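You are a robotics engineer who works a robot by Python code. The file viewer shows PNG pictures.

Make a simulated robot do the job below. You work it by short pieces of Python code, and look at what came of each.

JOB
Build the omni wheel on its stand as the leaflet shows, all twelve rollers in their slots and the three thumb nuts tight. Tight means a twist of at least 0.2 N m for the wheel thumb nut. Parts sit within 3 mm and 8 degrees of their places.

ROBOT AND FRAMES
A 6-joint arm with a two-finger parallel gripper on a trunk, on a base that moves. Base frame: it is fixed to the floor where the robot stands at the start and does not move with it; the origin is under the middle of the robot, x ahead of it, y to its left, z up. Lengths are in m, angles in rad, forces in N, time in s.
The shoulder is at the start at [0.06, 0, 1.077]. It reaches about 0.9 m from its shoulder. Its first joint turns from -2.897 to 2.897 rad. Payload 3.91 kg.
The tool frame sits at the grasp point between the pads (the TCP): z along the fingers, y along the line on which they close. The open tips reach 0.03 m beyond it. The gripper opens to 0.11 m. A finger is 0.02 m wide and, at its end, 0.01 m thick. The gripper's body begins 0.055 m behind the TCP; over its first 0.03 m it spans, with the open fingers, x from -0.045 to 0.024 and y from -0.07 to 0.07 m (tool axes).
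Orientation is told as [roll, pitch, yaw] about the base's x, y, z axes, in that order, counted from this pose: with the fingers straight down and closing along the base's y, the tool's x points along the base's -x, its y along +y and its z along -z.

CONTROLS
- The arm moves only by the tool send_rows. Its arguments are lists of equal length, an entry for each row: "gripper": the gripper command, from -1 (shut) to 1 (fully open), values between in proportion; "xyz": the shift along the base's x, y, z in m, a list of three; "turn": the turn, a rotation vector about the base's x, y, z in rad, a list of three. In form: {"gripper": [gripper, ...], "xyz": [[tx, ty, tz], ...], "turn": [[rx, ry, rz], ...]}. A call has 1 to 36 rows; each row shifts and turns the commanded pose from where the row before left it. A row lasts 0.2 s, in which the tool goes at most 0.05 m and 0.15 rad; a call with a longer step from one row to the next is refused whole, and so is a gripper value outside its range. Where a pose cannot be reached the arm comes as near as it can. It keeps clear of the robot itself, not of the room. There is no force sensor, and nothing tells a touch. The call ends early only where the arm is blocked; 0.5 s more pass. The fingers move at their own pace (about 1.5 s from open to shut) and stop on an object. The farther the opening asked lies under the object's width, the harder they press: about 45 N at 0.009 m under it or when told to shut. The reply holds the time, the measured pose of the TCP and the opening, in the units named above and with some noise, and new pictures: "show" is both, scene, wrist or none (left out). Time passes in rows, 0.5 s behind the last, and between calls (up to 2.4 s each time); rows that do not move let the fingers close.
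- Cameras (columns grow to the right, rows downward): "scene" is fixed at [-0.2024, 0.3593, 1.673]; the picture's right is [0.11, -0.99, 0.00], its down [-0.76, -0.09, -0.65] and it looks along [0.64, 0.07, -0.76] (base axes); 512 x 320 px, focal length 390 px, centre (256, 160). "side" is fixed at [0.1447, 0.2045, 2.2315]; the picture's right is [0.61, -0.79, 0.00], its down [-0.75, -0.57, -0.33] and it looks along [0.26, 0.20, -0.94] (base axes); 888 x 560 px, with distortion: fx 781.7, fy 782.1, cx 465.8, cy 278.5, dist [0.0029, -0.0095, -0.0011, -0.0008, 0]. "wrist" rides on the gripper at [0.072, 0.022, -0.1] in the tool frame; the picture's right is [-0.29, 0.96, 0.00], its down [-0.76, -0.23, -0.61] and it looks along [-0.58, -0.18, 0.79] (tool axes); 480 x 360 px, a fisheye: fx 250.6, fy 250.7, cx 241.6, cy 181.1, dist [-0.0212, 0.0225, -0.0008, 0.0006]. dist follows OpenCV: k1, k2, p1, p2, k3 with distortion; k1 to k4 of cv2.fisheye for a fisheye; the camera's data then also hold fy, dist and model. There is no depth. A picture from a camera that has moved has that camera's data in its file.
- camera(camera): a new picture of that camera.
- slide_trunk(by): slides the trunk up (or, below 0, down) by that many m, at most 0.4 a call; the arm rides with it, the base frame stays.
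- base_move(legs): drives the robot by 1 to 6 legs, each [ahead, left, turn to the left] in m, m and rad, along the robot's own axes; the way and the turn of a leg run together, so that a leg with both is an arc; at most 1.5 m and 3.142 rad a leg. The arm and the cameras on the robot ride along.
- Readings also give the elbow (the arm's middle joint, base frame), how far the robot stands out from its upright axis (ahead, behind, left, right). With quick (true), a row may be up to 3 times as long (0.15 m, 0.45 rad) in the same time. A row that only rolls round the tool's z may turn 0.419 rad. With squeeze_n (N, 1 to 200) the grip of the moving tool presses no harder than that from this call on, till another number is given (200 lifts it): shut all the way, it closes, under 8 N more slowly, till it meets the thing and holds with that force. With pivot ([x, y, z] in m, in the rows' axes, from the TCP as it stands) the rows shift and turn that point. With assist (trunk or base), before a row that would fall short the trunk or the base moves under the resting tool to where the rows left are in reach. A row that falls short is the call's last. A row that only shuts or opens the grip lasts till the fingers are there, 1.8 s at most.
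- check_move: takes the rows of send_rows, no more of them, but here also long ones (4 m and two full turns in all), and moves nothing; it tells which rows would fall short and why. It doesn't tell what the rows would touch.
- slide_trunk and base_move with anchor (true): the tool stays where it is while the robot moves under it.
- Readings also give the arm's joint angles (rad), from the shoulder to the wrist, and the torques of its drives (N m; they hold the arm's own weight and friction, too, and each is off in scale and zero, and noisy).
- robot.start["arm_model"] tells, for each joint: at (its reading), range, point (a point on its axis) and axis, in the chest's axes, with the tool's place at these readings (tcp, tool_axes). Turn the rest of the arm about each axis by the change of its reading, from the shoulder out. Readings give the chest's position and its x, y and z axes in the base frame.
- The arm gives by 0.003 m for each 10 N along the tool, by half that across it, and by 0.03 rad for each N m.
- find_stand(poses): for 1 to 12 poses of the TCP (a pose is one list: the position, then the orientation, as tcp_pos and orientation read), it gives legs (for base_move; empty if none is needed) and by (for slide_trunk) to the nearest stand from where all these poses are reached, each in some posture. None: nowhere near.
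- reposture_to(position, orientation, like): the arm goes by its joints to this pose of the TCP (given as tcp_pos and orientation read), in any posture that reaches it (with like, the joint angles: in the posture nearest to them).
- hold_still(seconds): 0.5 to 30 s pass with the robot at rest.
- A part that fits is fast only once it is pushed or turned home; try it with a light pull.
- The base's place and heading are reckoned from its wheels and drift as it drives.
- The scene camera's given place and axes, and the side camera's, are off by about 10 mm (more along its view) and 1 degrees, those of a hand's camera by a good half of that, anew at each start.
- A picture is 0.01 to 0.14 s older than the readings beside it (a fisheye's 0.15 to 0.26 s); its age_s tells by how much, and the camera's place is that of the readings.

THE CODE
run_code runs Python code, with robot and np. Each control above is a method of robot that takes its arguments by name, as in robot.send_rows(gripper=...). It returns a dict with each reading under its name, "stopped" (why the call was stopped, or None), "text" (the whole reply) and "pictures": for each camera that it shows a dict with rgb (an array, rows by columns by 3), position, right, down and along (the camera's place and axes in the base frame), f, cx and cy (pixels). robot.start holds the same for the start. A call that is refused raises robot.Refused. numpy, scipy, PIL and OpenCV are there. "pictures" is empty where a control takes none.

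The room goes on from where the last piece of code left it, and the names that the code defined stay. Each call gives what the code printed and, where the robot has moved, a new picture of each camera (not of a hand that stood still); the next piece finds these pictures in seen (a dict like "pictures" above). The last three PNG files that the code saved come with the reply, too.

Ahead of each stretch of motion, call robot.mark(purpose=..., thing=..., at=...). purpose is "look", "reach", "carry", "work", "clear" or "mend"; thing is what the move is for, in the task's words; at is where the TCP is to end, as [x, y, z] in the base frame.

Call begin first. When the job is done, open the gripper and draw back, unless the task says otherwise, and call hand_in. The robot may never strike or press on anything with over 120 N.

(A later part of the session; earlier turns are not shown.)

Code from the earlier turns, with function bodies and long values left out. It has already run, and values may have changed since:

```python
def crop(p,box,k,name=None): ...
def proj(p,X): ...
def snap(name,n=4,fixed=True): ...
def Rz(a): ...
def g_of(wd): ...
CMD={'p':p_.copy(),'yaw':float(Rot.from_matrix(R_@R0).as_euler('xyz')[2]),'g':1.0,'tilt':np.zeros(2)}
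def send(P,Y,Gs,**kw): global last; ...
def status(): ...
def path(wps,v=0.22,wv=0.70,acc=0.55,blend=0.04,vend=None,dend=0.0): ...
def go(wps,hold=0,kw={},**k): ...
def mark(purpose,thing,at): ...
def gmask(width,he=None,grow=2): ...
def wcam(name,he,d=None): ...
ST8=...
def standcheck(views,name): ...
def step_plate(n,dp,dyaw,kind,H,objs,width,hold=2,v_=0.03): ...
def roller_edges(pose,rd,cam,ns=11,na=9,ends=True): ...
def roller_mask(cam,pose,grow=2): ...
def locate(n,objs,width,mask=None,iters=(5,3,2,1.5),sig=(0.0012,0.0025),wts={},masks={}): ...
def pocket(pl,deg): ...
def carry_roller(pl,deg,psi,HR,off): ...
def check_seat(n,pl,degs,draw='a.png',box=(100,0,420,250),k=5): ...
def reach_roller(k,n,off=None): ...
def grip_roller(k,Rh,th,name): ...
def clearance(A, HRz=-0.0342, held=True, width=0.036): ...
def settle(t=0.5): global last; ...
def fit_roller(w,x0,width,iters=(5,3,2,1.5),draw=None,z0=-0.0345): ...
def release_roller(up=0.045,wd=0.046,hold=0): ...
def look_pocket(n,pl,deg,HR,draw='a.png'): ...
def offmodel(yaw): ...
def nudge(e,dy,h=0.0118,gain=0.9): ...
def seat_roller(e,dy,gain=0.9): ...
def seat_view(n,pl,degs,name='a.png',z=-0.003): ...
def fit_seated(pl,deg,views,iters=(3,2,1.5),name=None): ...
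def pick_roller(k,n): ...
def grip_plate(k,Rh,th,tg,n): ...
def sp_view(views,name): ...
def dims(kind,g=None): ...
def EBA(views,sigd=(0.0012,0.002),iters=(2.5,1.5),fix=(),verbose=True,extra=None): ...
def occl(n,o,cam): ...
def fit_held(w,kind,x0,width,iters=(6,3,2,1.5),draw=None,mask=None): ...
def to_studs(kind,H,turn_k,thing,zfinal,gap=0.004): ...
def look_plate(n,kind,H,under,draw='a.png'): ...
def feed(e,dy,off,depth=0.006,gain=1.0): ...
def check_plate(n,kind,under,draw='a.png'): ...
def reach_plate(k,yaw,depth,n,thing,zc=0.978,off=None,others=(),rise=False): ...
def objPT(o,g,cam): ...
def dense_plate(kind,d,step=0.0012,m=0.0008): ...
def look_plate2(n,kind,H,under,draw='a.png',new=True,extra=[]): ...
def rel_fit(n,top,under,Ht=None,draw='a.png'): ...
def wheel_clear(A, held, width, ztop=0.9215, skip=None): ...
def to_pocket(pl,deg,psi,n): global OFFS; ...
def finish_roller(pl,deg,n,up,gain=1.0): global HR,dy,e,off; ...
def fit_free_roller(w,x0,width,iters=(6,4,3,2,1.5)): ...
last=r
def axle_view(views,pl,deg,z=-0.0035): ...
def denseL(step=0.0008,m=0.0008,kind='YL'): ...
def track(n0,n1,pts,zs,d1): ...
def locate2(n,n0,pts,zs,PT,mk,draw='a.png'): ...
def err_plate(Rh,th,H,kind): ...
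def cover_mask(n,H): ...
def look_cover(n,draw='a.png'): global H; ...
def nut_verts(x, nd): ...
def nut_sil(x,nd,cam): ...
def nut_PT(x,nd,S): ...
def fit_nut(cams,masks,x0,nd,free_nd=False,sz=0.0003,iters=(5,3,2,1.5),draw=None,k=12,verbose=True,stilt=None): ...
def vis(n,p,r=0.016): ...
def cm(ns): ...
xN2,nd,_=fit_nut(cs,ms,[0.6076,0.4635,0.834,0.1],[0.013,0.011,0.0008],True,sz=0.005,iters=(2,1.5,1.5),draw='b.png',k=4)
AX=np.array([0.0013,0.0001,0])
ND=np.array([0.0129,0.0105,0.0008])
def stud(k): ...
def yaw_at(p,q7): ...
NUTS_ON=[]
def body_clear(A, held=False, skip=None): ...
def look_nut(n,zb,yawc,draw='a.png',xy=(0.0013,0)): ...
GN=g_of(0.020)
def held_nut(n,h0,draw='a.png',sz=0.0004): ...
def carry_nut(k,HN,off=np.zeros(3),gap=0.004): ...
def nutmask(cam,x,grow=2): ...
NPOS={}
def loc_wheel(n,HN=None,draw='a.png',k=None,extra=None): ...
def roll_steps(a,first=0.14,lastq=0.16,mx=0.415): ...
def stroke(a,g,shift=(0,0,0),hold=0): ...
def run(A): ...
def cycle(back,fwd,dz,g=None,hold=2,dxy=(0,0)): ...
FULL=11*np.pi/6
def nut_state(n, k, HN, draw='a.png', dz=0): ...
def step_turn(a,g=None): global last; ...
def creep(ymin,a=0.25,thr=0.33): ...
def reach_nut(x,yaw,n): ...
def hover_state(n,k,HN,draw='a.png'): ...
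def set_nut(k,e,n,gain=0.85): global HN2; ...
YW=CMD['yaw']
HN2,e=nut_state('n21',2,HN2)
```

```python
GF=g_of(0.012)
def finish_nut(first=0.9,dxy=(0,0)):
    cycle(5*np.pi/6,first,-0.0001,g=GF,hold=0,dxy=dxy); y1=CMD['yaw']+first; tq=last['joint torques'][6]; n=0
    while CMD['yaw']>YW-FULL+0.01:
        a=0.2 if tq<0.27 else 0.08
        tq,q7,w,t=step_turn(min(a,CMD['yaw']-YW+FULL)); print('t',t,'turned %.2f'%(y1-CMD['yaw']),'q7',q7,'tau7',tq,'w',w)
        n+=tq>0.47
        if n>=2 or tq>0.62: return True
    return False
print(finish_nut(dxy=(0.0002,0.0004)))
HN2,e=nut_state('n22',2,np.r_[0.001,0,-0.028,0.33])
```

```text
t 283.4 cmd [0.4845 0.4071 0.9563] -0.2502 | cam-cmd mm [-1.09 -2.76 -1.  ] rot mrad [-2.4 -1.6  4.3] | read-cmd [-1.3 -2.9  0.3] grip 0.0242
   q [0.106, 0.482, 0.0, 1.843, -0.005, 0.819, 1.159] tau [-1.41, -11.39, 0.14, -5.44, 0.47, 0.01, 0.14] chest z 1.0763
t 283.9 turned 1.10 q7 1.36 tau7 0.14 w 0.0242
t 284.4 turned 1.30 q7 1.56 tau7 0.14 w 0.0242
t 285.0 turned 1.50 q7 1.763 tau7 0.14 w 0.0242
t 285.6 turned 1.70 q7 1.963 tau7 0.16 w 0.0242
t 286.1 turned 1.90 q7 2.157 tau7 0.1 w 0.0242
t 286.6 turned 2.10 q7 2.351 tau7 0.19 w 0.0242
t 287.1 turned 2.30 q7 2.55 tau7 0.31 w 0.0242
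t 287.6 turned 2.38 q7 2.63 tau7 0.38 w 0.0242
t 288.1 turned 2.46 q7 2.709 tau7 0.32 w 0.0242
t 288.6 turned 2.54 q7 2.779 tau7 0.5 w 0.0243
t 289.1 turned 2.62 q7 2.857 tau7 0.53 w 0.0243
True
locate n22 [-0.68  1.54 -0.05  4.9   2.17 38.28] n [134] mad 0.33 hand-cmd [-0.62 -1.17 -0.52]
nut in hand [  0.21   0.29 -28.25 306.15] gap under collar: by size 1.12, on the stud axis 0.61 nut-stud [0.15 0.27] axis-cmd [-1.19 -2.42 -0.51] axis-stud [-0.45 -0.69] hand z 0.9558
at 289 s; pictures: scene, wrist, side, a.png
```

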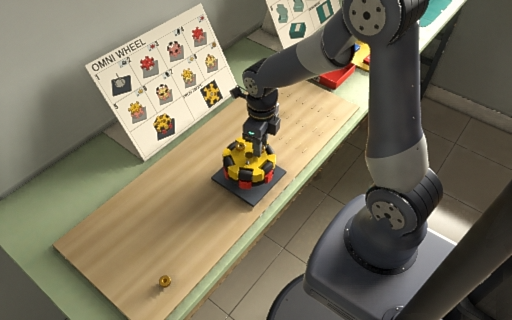

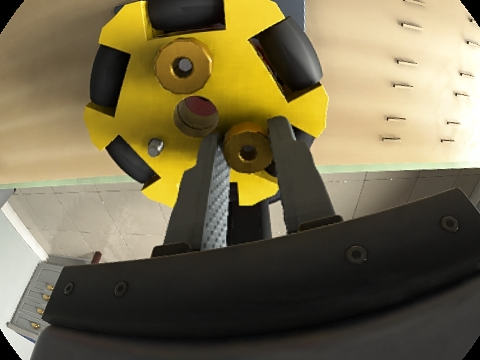

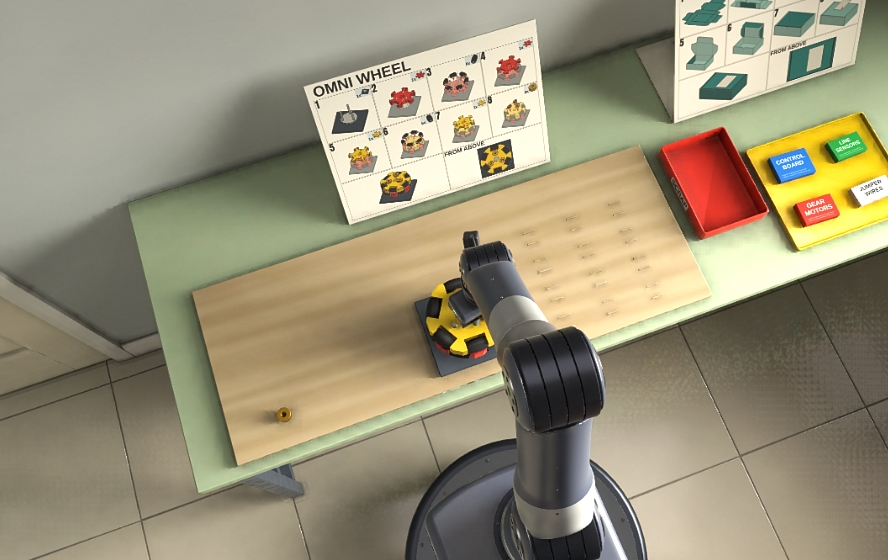

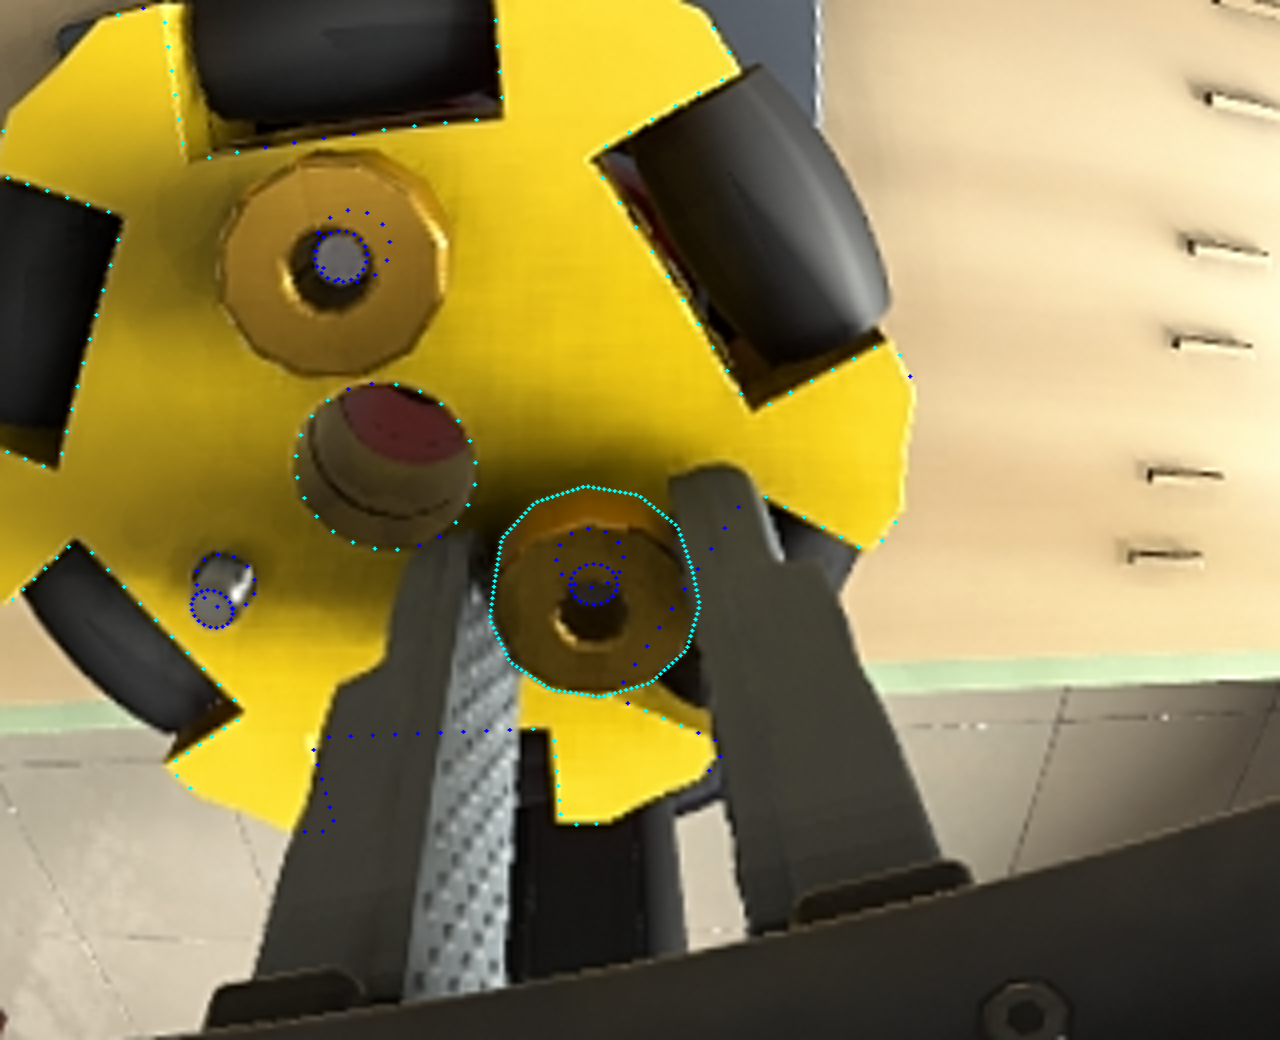

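```python
NUTS_ON.append(2); NPOS[2]=np.r_[stud(2)[:2],0.9272,0.0]
cs,ms=cm(['n4','n5','n17'])
xN1,_,_=fit_nut(cs,ms,[0.1472,0.592,0.8341,0.0],ND,sz=0.0001,iters=(3,2,1.5))
xN1[:2]=0.5*(xN1[:2]+np.array([0.1472,0.592])); print(xN1)
assert np.linalg.norm(xN1[:2]-[0.1472,0.592])<0.004
hn,z0=reach_nut(xN1,1.0,'n23'); print(z0)
```

```text
nut [ 149.94  591.77  834.1  -200.72] nd [12.9 10.5  0.8] n 34 cost 0.63
[ 0.1486  0.5919  0.8341 -0.2007]
24 (np.float64(0.0068), array([ 0.4827,  0.4081,  0.9738, -1.9529, -0.3621]))
t 295.2 cmd [0.1486 0.5919 0.8827] 1.0 | cam-cmd mm [-2.09 -0.73 -0.52] rot mrad [-3.3 -4.2  3.2] | read-cmd [-3.6 -2.9 -0.2] grip 0.0413
   q [-0.785, 0.866, 0.0, 1.438, -0.003, 0.84, 0.801] tau [0.32, -16.76, 0.09, -5.44, -0.14, -0.06, 0.13] chest z 1.0767
nut [  2.24  -0.57 -48.42  -2.39] nd [12.9 10.5  0.8] n 105 cost 0.79
-0.0486192554817898
at 295 s; pictures: scene, wrist, side, t.png, a.png
```

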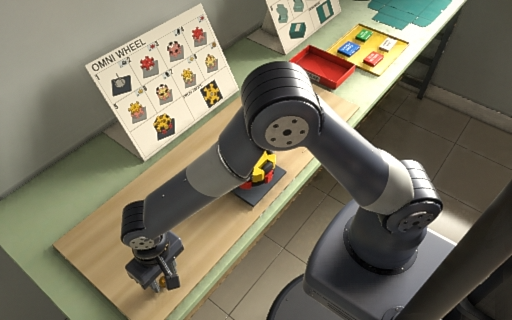

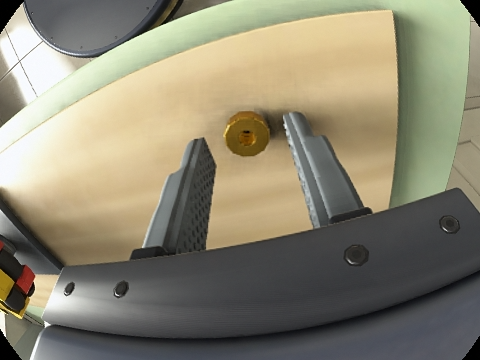

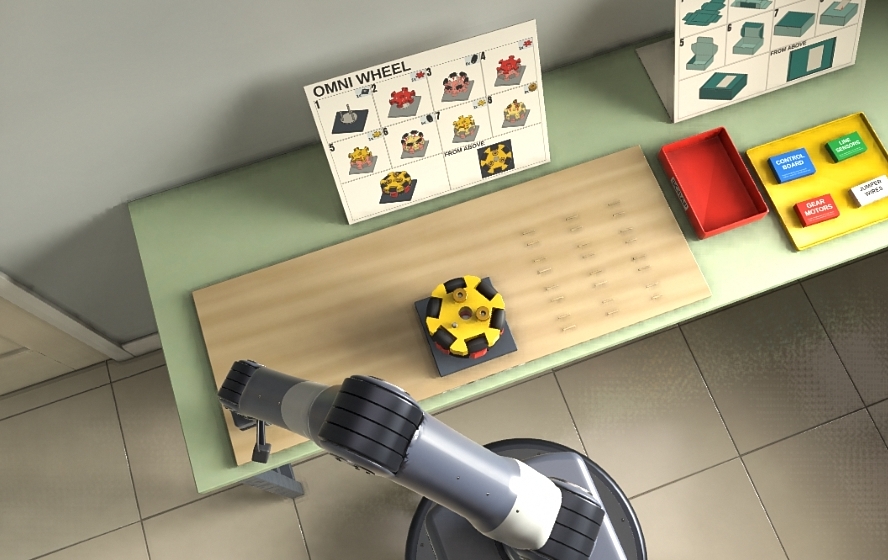

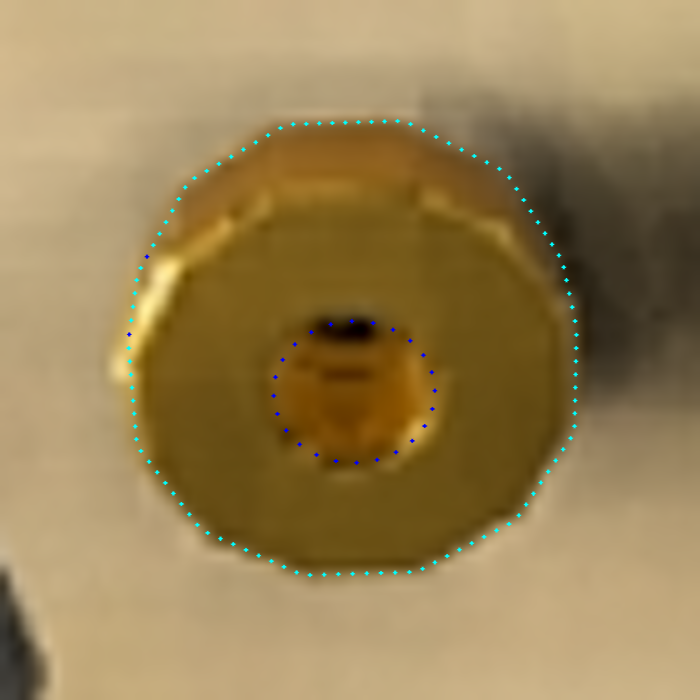

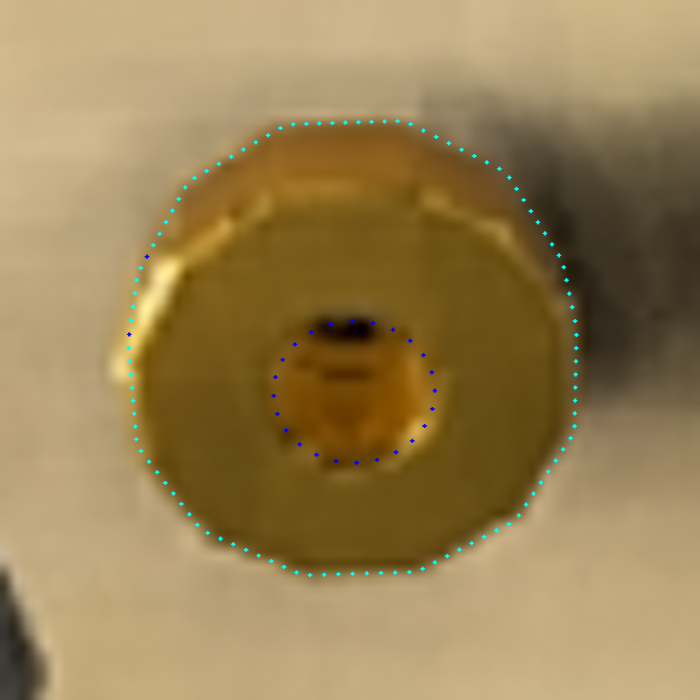

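```python
xN1[3]=CMD['yaw']+hn[3]; tg=CMD['p']+Rz(CMD['yaw'])@np.array([0.0007,-0.0004,-0.0186]); y=CMD['yaw']+hn[3]+np.pi/12
go([(tg,y,g_of(0.034))],v=0.06,wv=0.7,hold=2)
hn,z0=look_nut('n24',xN2[2],xN1[3],draw=None); print(z0)
d=np.array([0.6*(hn[0]-AX[0]),0.3*hn[1],0.7*(hn[2]+0.0297)])
if abs(hn[0]-AX[0])>0.0006:
    tg=CMD['p']+Rz(y)@d; send([tg,tg,tg],[y]*3,[g_of(0.030),g_of(0.030),GN])
else: send([tg],[y],[GN]); d=d*0
status(); assert 0.022<last['grip_width']<0.027
HN=held_nut('n25',[hn[0]-d[0],0,hn[2]-d[2],0.262],draw=None)
assert abs(HN[0]-AX[0])<0.0013
carry_nut(1,HN,off=np.array([-0.0003,-0.001,0.0012]))
HN2,e=hover_state('n26',1,HN)
```

```text
t 296.2 cmd [0.1493 0.5923 0.8641] 1.2594 | cam-cmd mm [-1.49  0.29  0.07] rot mrad [-0.7 -0.3  0.5] | read-cmd [-2.4 -0.2 -0.3] grip 0.0336
   q [-0.78, 0.906, 0.0, 1.436, 0.002, 0.799, 0.536] tau [-0.19, -17.12, 0.53, -5.62, -0.28, -0.04, 0.1] chest z 1.0767
nut [   0.26    1.01  -29.17 -185.94] nd [12.9 10.5  0.8] n 118 cost 0.72
-0.030262221652094357
t 297.2 cmd [0.1488 0.5918 0.8645] 1.2594 | cam-cmd mm [-2.13 -0.44 -0.57] rot mrad [-3.2 -2.2  0.9] | read-cmd [-3.4 -1.2  1. ] grip 0.0242
   q [-0.782, 0.902, 0.0, 1.438, 0.0, 0.801, 0.539] tau [-0.63, -16.21, 0.6, -4.92, -0.03, -0.05, 0.15] chest z 1.0768
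nut [  1.27  -0.03 -30.13 330.69] nd [12.9 10.5  0.8] n 71 cost 0.44
(np.float64(0.0136), array([ 0.4385,  0.4363,  0.9785,  3.9111, -0.6364]))
t 302.5 cmd [0.4409 0.435  0.9669] 3.9329 | cam-cmd mm [-1.63 -0.33  0.5 ] rot mrad [-2.1  1.1 -1.9] | read-cmd [-1.8 -1.6  0.6] grip 0.0242
   q [-0.033, 0.457, 0.0, 1.831, 0.002, 0.853, -2.883] tau [0.03, -11.25, 0.45, -5.37, -0.17, -0.21, 0.08] chest z 1.0768
nut [  1.31  -0.07 -30.22 318.91] nd [12.9 10.5  0.8] n 68 cost 0.38
locate n26 [ 1.5   0.76  1.15 -1.35 -2.36  3.06] n [113] mad 0.22 hand-cmd [0.17 0.15 1.56]
collar bottom minus stud tip [-0.38  0.03  4.27] tilt [-1.3  3.5] axis-cmd [-0.63 -0.95  1.57] axis-stud [-0.27 -0.06] hand z 0.9685
at 303 s; pictures: scene, wrist, side, a.png
```

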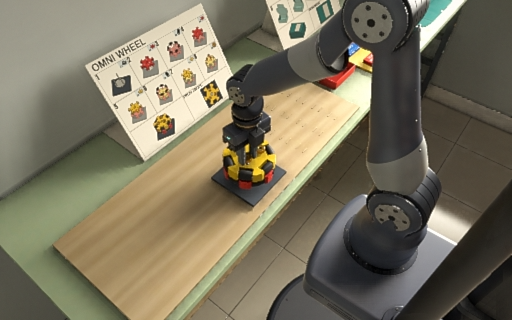

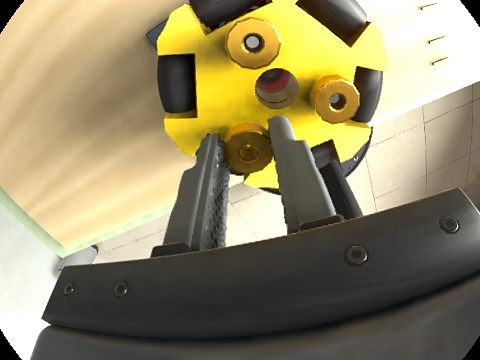

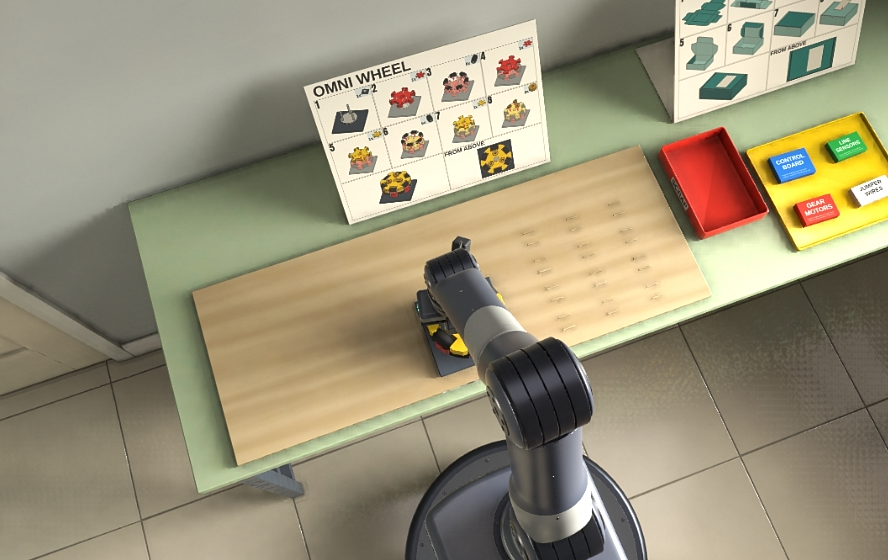

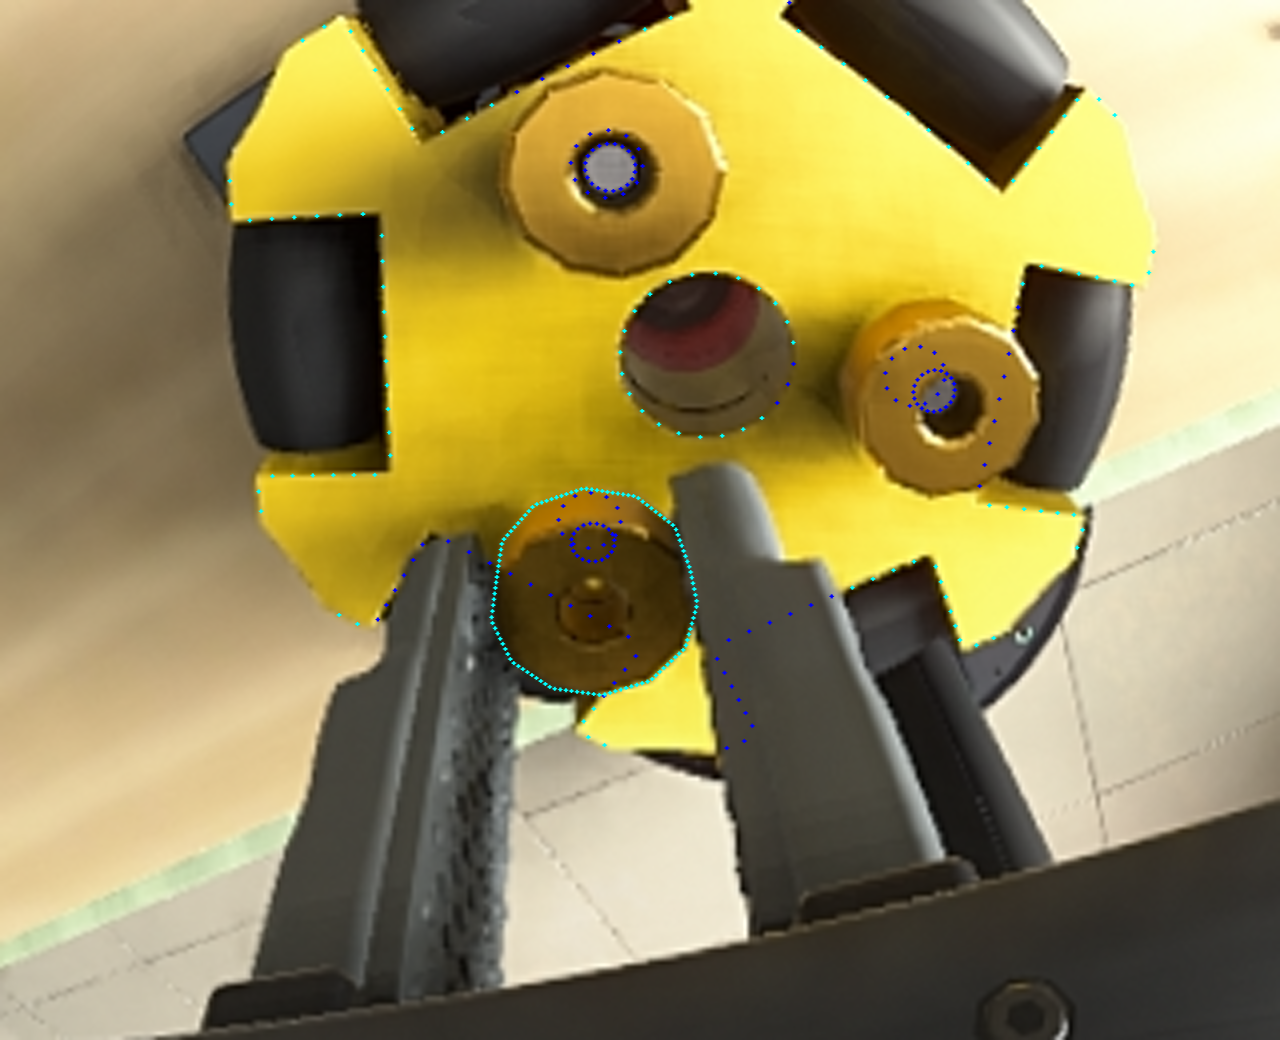

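```python
e=set_nut(1,e,'n27')
assert e[2]<-0.0014 and np.linalg.norm(e[:2])<0.0007
mark('work','wheel thumb nut',CMD['p']+[0,0,-0.004])
YW=CMD['yaw']; run(stroke(-FULL,GN,(0,0,-0.0006),hold=2))
HN2,e=nut_state('n28',1,HN2)
```

```text
t 304.0 cmd [0.4412 0.435  0.9597] 3.9329 | cam-cmd mm [-2.47 -0.7   1.45] rot mrad [-1.5 -0.6 -1.2] | read-cmd [-0.4 -1.   3.2] grip 0.0242
   q [-0.033, 0.468, 0.0, 1.84, 0.0, 0.834, -2.882] tau [-0.75, -8.8, 0.22, -3.74, 0.07, 0.39, 0.09] chest z 1.0769
dtau [-0.78  2.45 -0.23  1.63  0.24  0.6   0.01]
nut [  0.62   0.29 -29.86 345.5 ] nd [12.9 10.5  0.8] n 60 cost 0.82
locate n27 [ 2.16  0.83  1.39 -1.48 -1.94  2.31] n [117] mad 0.23 hand-cmd [-0.07 -0.12  2.78]
collar bottom minus stud tip [ 0.48 -0.   -1.43] tilt [-2.5  3. ] axis-cmd [-0.84 -1.2   2.78] axis-stud [-0.14 -0.34] hand z 0.9625
t 307.5 cmd [0.4412 0.435  0.9591] -1.8267 | cam-cmd mm [-2.12 -2.77  1.36] rot mrad [ 2.8 -2.4 -0.4] | read-cmd [-2.9 -2.8  2. ] grip 0.0242
   q [-0.033, 0.468, 0.0, 1.845, 0.0, 0.826, 2.878] tau [0.06, -10.02, 0.32, -3.19, -0.12, 0.94, 0.14] chest z 1.0768
locate n28 [ 0.82  3.23  0.76 -0.21  0.8  14.45] n [118] mad 0.26 hand-cmd [-0.56 -0.01  2.15]
nut in hand [  0.44   0.12 -29.35 299.34] gap under collar: by size 5.47, on the stud axis 4.62 nut-stud [0.18 0.46] axis-cmd [-0.73 -1.22  2.15] axis-stud [-0.04 -0.36] hand z 0.9612
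at 308 s; pictures: scene, wrist, side, a.png
```

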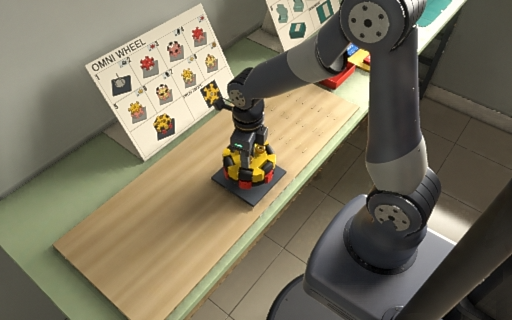

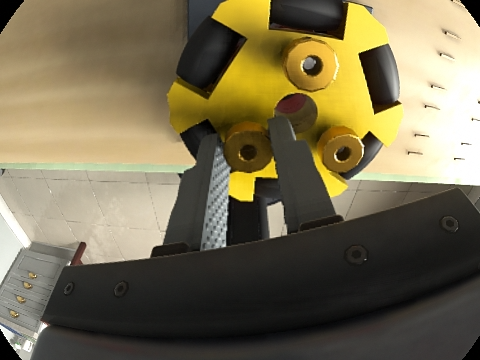

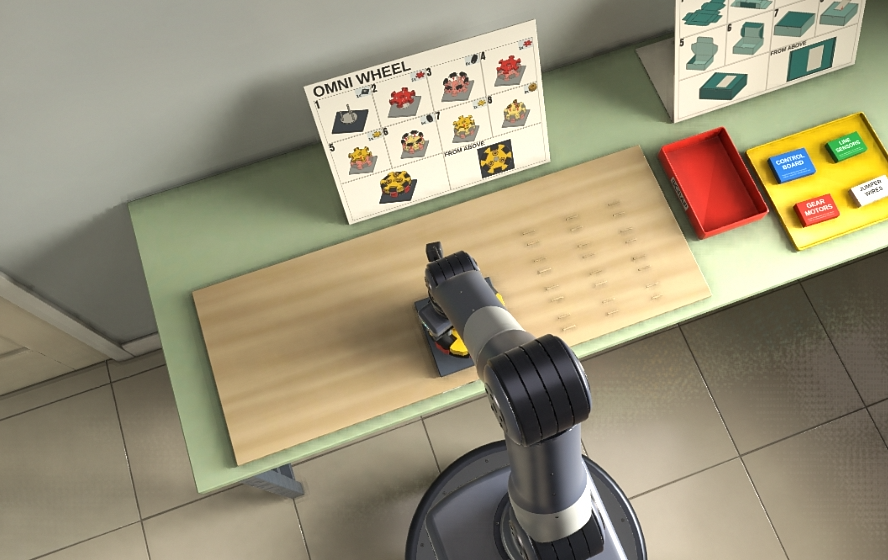

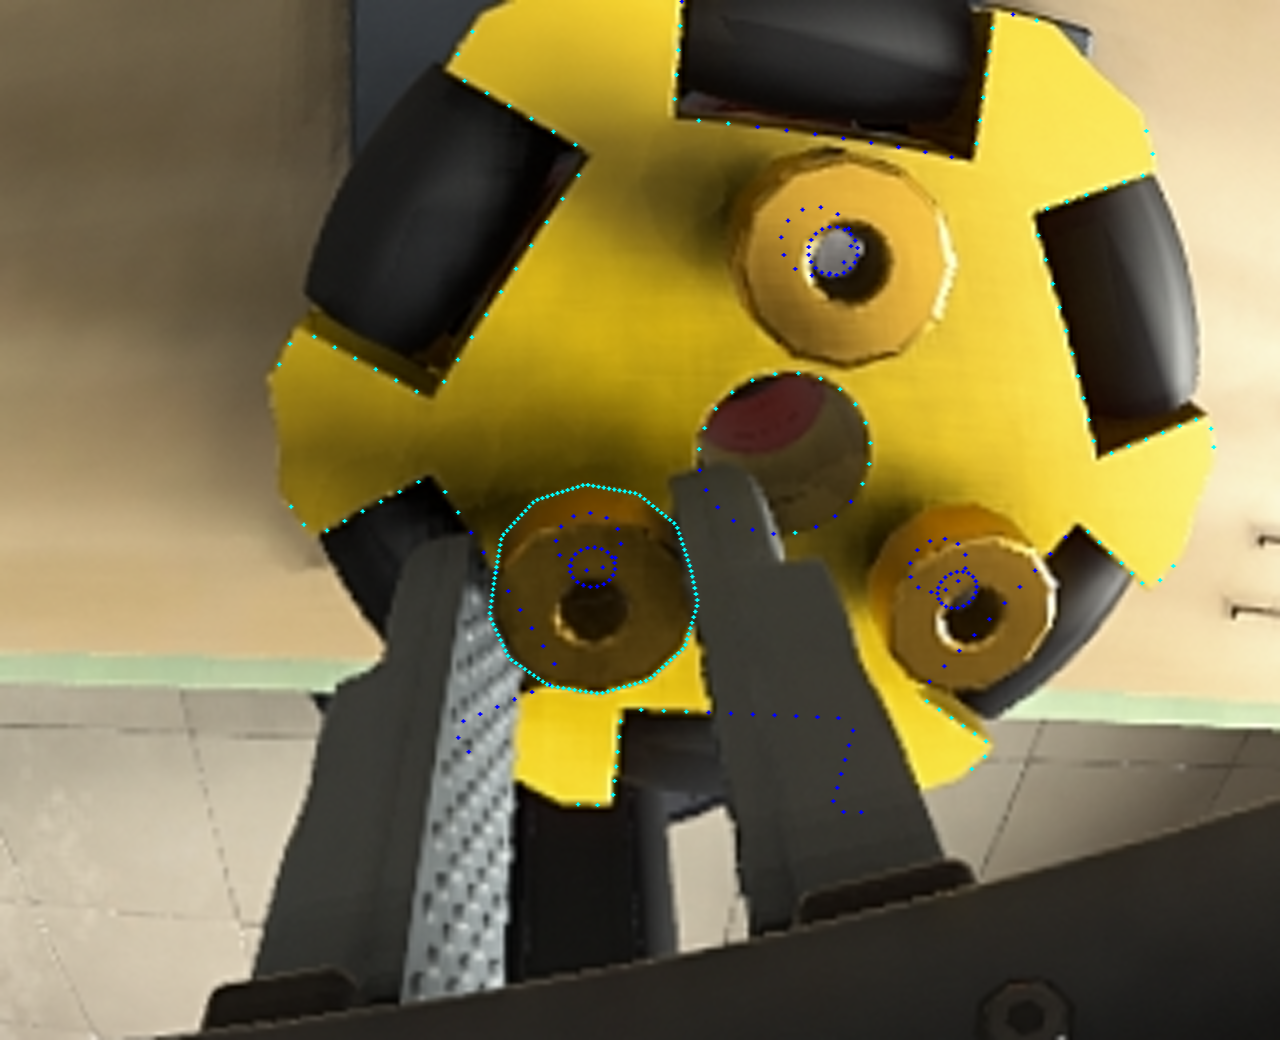

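```python
for n,dz,lo,hi in(('n29',-0.0009,0.003,0.004),('n30',-0.0007,0.0019,0.0029),('n31',-0.0008,0.0006,0.0018)):
    cycle(FULL,FULL,dz)
    HN2,e=nut_state(n,1,HN2,draw='a.png' if n=='n31' else None)
    assert lo<e[2]<hi and abs(last['joint torques'][6]-0.09)<0.17
```

```text
t 315.3 cmd [0.4412 0.435  0.9582] -1.8267 | cam-cmd mm [-1.19 -1.67  0.76] rot mrad [-5.5  1.8 -1.3] | read-cmd [-2.  -1.5 -0.1] grip 0.0242
   q [-0.033, 0.476, 0.0, 1.841, 0.002, 0.829, 2.876] tau [-1.16, -10.09, 0.38, -4.95, 0.4, 0.07, 0.13] chest z 1.0769
locate n29 [-0.27  1.73 -0.08 -0.69  0.51 15.25] n [117] mad 0.21 hand-cmd [-0.65 -0.48  0.73]
nut in hand [ -0.14   0.14 -28.49 312.  ] gap under collar: by size 4.01, on the stud axis 3.37 nut-stud [0.16 0.34] axis-cmd [-0.93 -1.95  0.74] axis-stud [-0.24 -1.09] hand z 0.9589
t 323.2 cmd [0.4412 0.435  0.9575] -1.8267 | cam-cmd mm [-1.23 -1.93 -1.3 ] rot mrad [2.3 0.6 2.4] | read-cmd [-1.5 -2.1  0.4] grip 0.0242
   q [-0.031, 0.475, 0.0, 1.847, 0.003, 0.817, 2.871] tau [-0.55, -12.18, 0.26, -7.65, 0.06, -0.42, 0.15] chest z 1.0768
locate n30 [ 0.22  1.43  1.56 -2.5  -1.9   1.54] n [119] mad 0.17 hand-cmd [-0.76 -0.76  0.34]
nut in hand [ -0.29   0.14 -28.49 283.71] gap under collar: by size 2.92, on the stud axis 2.25 nut-stud [0.18 0.35] axis-cmd [-0.95 -2.05  0.34] axis-stud [-0.25 -1.19] hand z 0.9578
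t 331.0 cmd [0.4412 0.435  0.9567] -1.8267 | cam-cmd mm [-2.78 -2.85  0.32] rot mrad [-4.7 -0.2  0.5] | read-cmd [-1.6 -2.3  0.8] grip 0.0242
   q [-0.035, 0.478, 0.0, 1.845, -0.003, 0.822, 2.88] tau [-1.75, -11.27, 0.44, -5.77, 0.6, -0.32, 0.1] chest z 1.0768
locate n31 [ 0.98  2.51  0.3  -1.59 -0.09 17.25] n [117] mad 0.19 hand-cmd [-0.83 -1.01  0.71]
nut in hand [ -0.54   0.11 -29.41 267.24] gap under collar: by size 1.57, on the stud axis 1.18 nut-stud [0.11 0.2 ] axis-cmd [-1.03 -2.49  0.72] axis-stud [-0.33 -1.62] hand z 0.9574
at 331 s; pictures: scene, wrist, side, a.png
```

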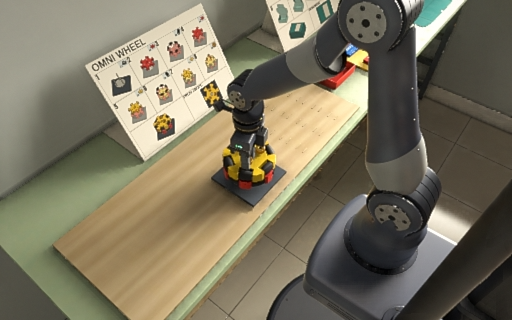

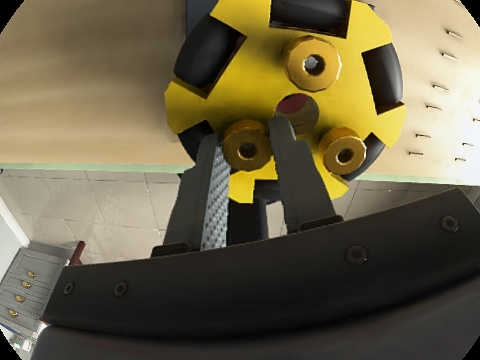

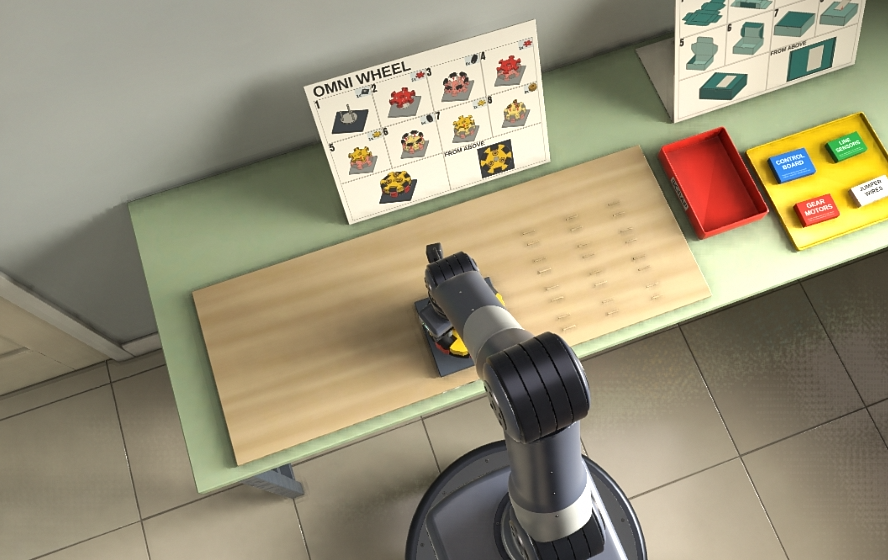

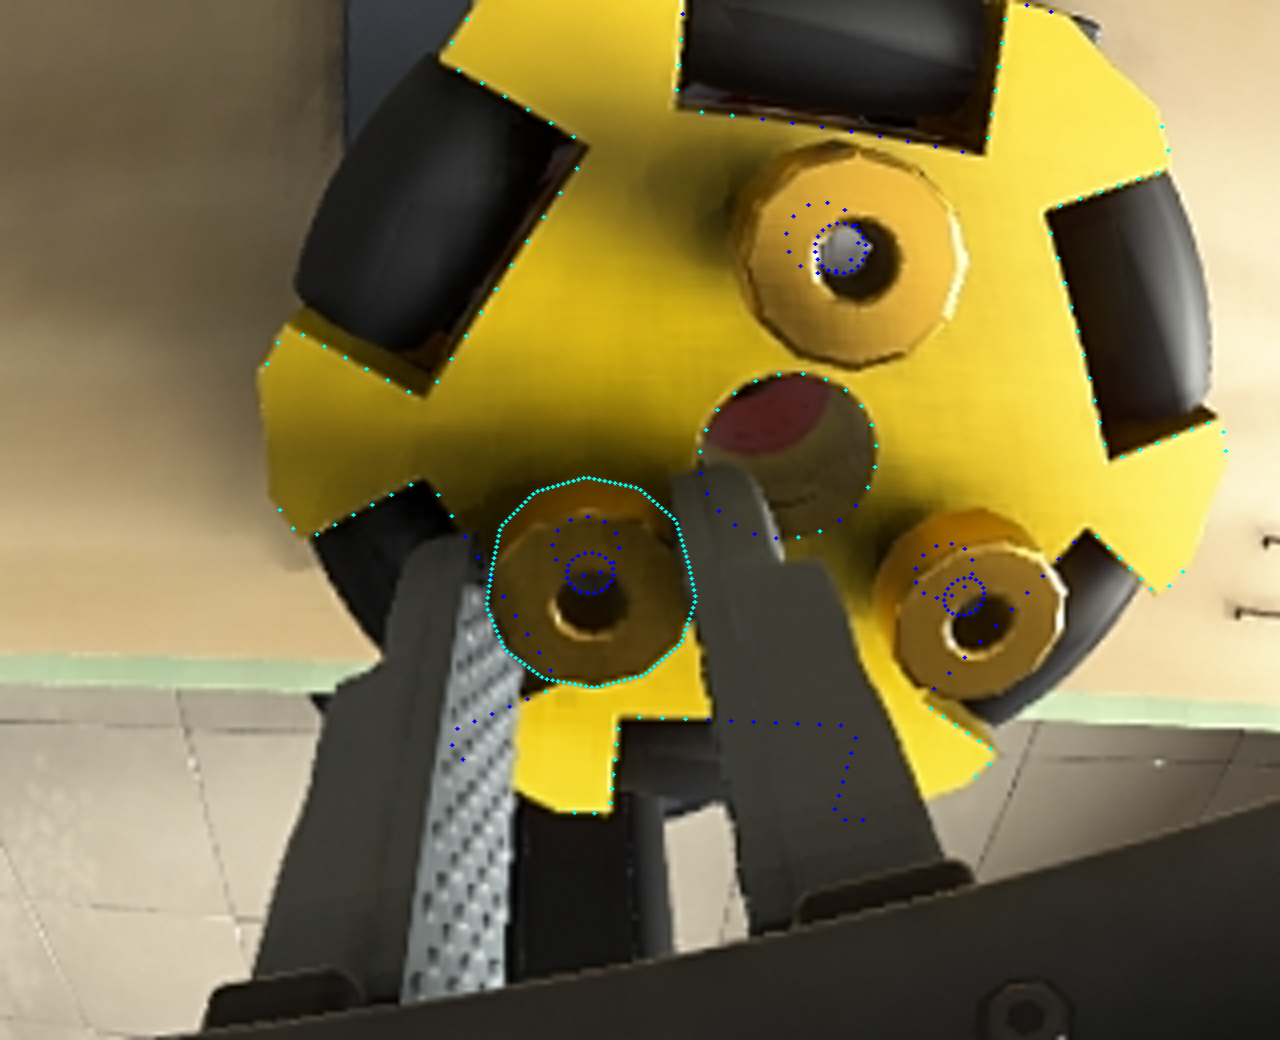

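```python
def finish_nut(back,first,dxy=(0,0)):
    cycle(back,first,-0.0003,g=GF,hold=0,dxy=dxy); y1=CMD['yaw']+first; tq=last['joint torques'][6]; n=0
    while CMD['yaw']>YW-FULL+0.01:
        a=0.2 if tq<0.27 else 0.1
        tq,q7,w,t=step_turn(min(a,CMD['yaw']-YW+FULL)); print('t',t,'turned %.2f'%(y1-CMD['yaw']),'q7',q7,'tau7',tq,'w',w)
        n+=tq>0.47
        if n>=2 or tq>0.6: return True
    return False
print(finish_nut(7*np.pi/6,1.8,dxy=(0.0002,0.0008)))
HN2,e=nut_state('n32',1,np.r_[0.001,0,-0.029,0.31])
```

```text
t 336.1 cmd [0.4414 0.4358 0.9564] 0.0385 | cam-cmd mm [-1.39 -1.8   1.42] rot mrad [ 1.2 -3.   2.3] | read-cmd [-1.7 -1.9  0.1] grip 0.0239
   q [-0.033, 0.478, 0.0, 1.843, -0.003, 0.817, 1.012] tau [-1.78, -9.96, 0.23, -5.25, 0.45, -0.17, 0.11] chest z 1.0769
t 336.6 turned 2.00 q7 1.21 tau7 0.11 w 0.0239
t 337.1 turned 2.20 q7 1.41 tau7 0.18 w 0.0239
t 337.7 turned 2.40 q7 1.611 tau7 0.45 w 0.0239
t 338.2 turned 2.50 q7 1.707 tau7 0.44 w 0.0239
t 338.7 turned 2.60 q7 1.803 tau7 0.49 w 0.024
t 339.5 turned 2.70 q7 1.904 tau7 0.49 w 0.0241
True
locate n32 [ 0.33  1.45  0.26  1.2  -1.29  6.01] n [93] mad 0.19 hand-cmd [-1.39 -1.39  1.29]
nut in hand [ -0.12   0.35 -29.15 352.45] gap under collar: by size 2.11, on the stud axis 1.06 nut-stud [-0.24  0.57] axis-cmd [-0.36 -2.34  1.29] axis-stud [ 0.54 -0.67] hand z 0.9577
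at 339 s; pictures: scene, wrist, side, a.png
```

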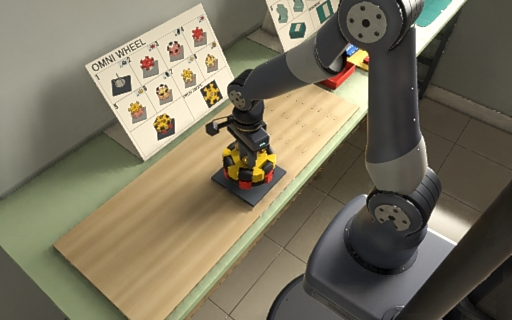

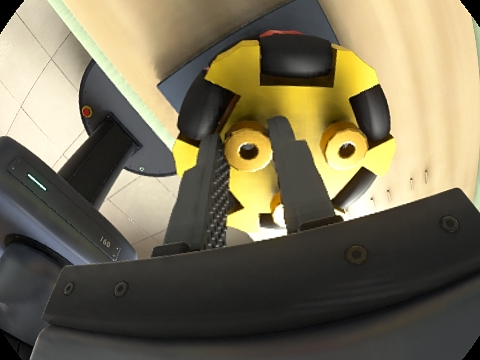

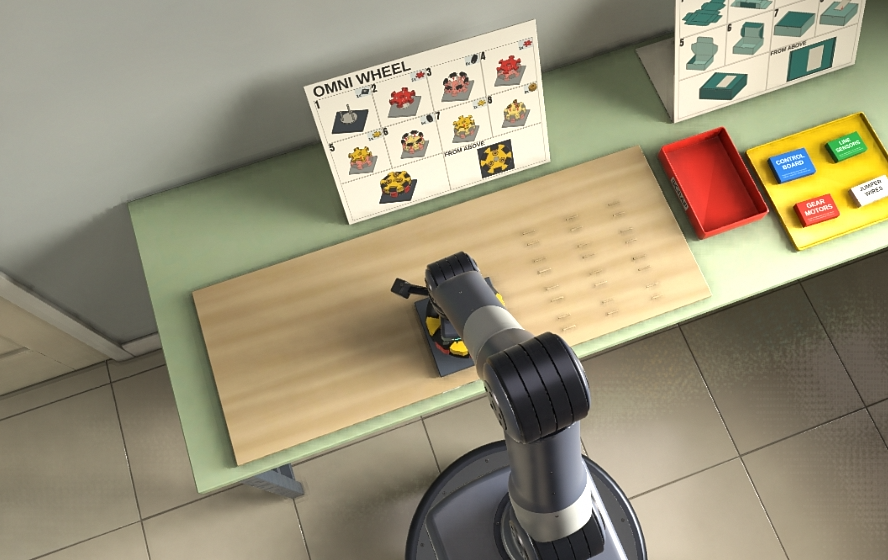

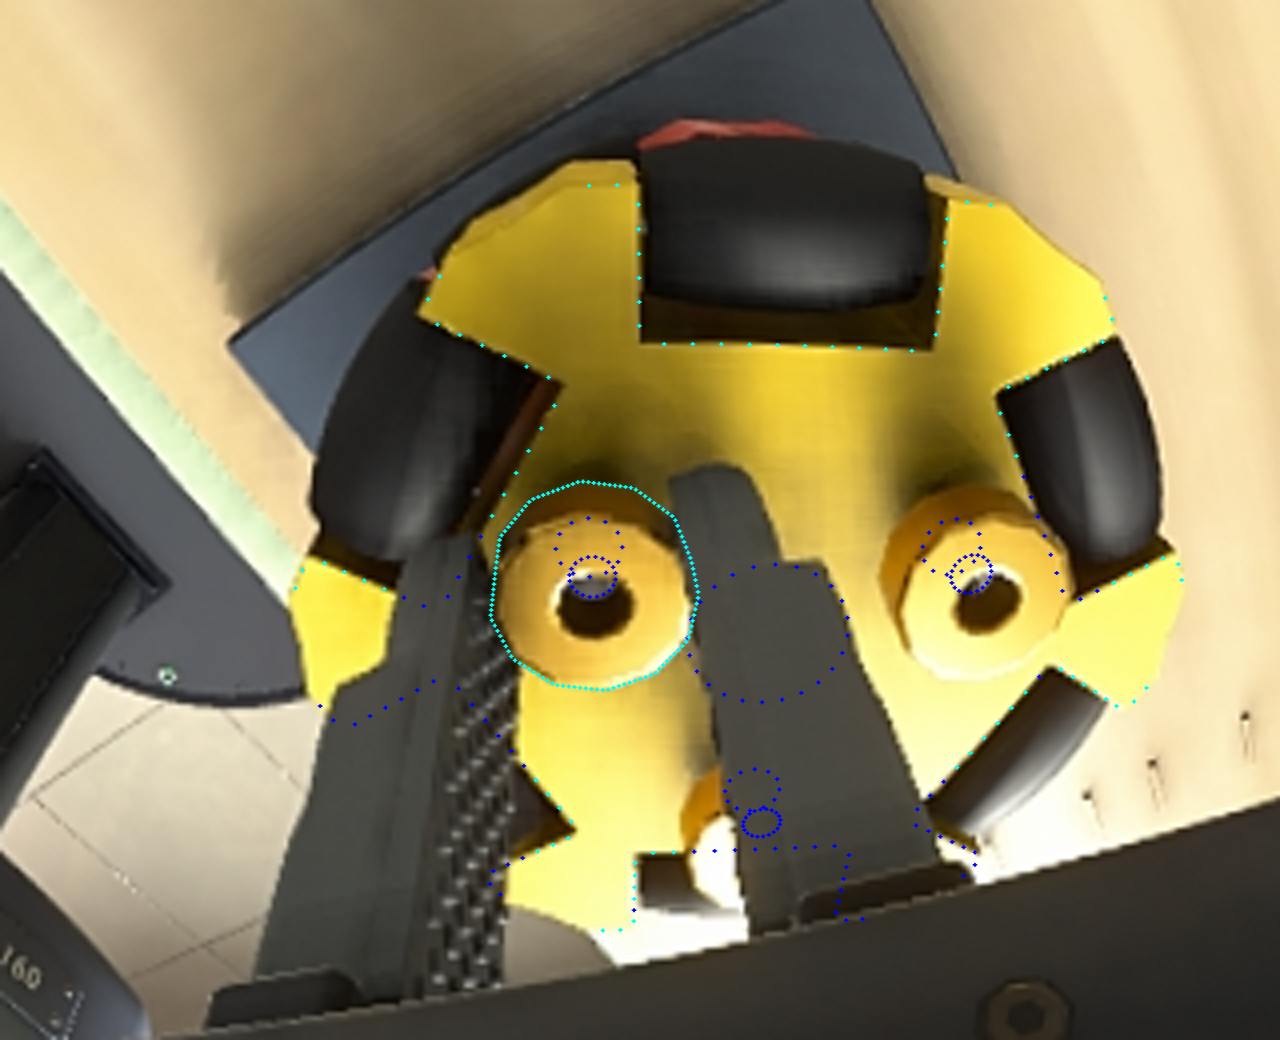

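```python
NUTS_ON.append(1); NPOS[1]=np.r_[stud(1)[:2],0.9272,0.0]
p0=CMD['p'].copy(); y0=CMD['yaw']; end=np.array([0.425,0.415,1.075])
mark('clear','wheel thumb nut',end); send([p0],[y0],[g_of(0.035)])
wps=[(np.r_[p0[:2],0.992],y0,g_of(0.035)),(end,y0,1.0)]
A=path(wps,blend=0.012); print(A.round(3),body_clear(A,skip=p0))
go(wps,blend=0.012,hold=3)
v=snap('fin',fixed=True); Rh,th=loc_wheel('fin',None,None)
cam=wcam('fin',ST8['he'],ST8['dfin'])
for k in range(3): fit_nut([cam],[gmask(last['grip_width'],ST8['he'])],np.r_[stud(k)[:2],0.9272,0.1],ND,sz=0.002,iters=(3,2,1.5)); print('  stud',(stud(k)*1e3).round(1))
u=proj(cam,ST8['YCs'][:3])[0].round().astype(int); crop(v['w'],(max(0,u[0]-100),max(0,u[1]-85),u[0]+100,u[1]+85),6,'a.png')
crop(v['c'],(200,115,300,215),9,'b.png')
```

```text
[[ 0.441  0.436  0.969 -0.862 -0.364]
 [ 0.44   0.434  0.998 -0.862 -0.254]
 [ 0.433  0.425  1.035 -0.862  0.346]
 [ 0.427  0.418  1.063 -0.862  0.809]
 [ 0.425  0.415  1.075 -0.862  1.   ]] (np.float64(0.0313), array([ 0.4401,  0.4341,  0.998 , -0.8615, -0.2541]))
t 342.5 cmd [0.425 0.415 1.075] -0.8615 | cam-cmd mm [-0.79 -2.68 -1.19] rot mrad [ 0.2 -0.6  2.2] | read-cmd [-0.1 -2.8 -0.3] grip 0.1099
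   q [-0.042, 0.201, 0.0, 1.777, -0.002, 1.164, 1.918] tau [0.3, -6.99, 0.12, -7.18, -0.14, -0.14, 0.08] chest z 1.0768
locate fin [-0.8   0.68  0.79 -0.64 -1.65  2.99] n [144] mad 0.18 hand-cmd [-1.28 -1.98 -0.31]
nut [487.6  457.12 924.92  77.73] nd [12.9 10.5  0.8] n 54 cost 0.97
  stud [487.1 457.2 929.9]
nut [441.75 432.03 922.15 125.16] nd [12.9 10.5  0.8] n 55 cost 1.13
  stud [440.5 434.1 929.9]
nut [483.11 405.96 929.63   2.13] nd [12.9 10.5  0.8] n 57 cost 0.72
  stud [483.8 405.3 929.9]
at 343 s; pictures: scene, wrist, side, a.png, b.png
```

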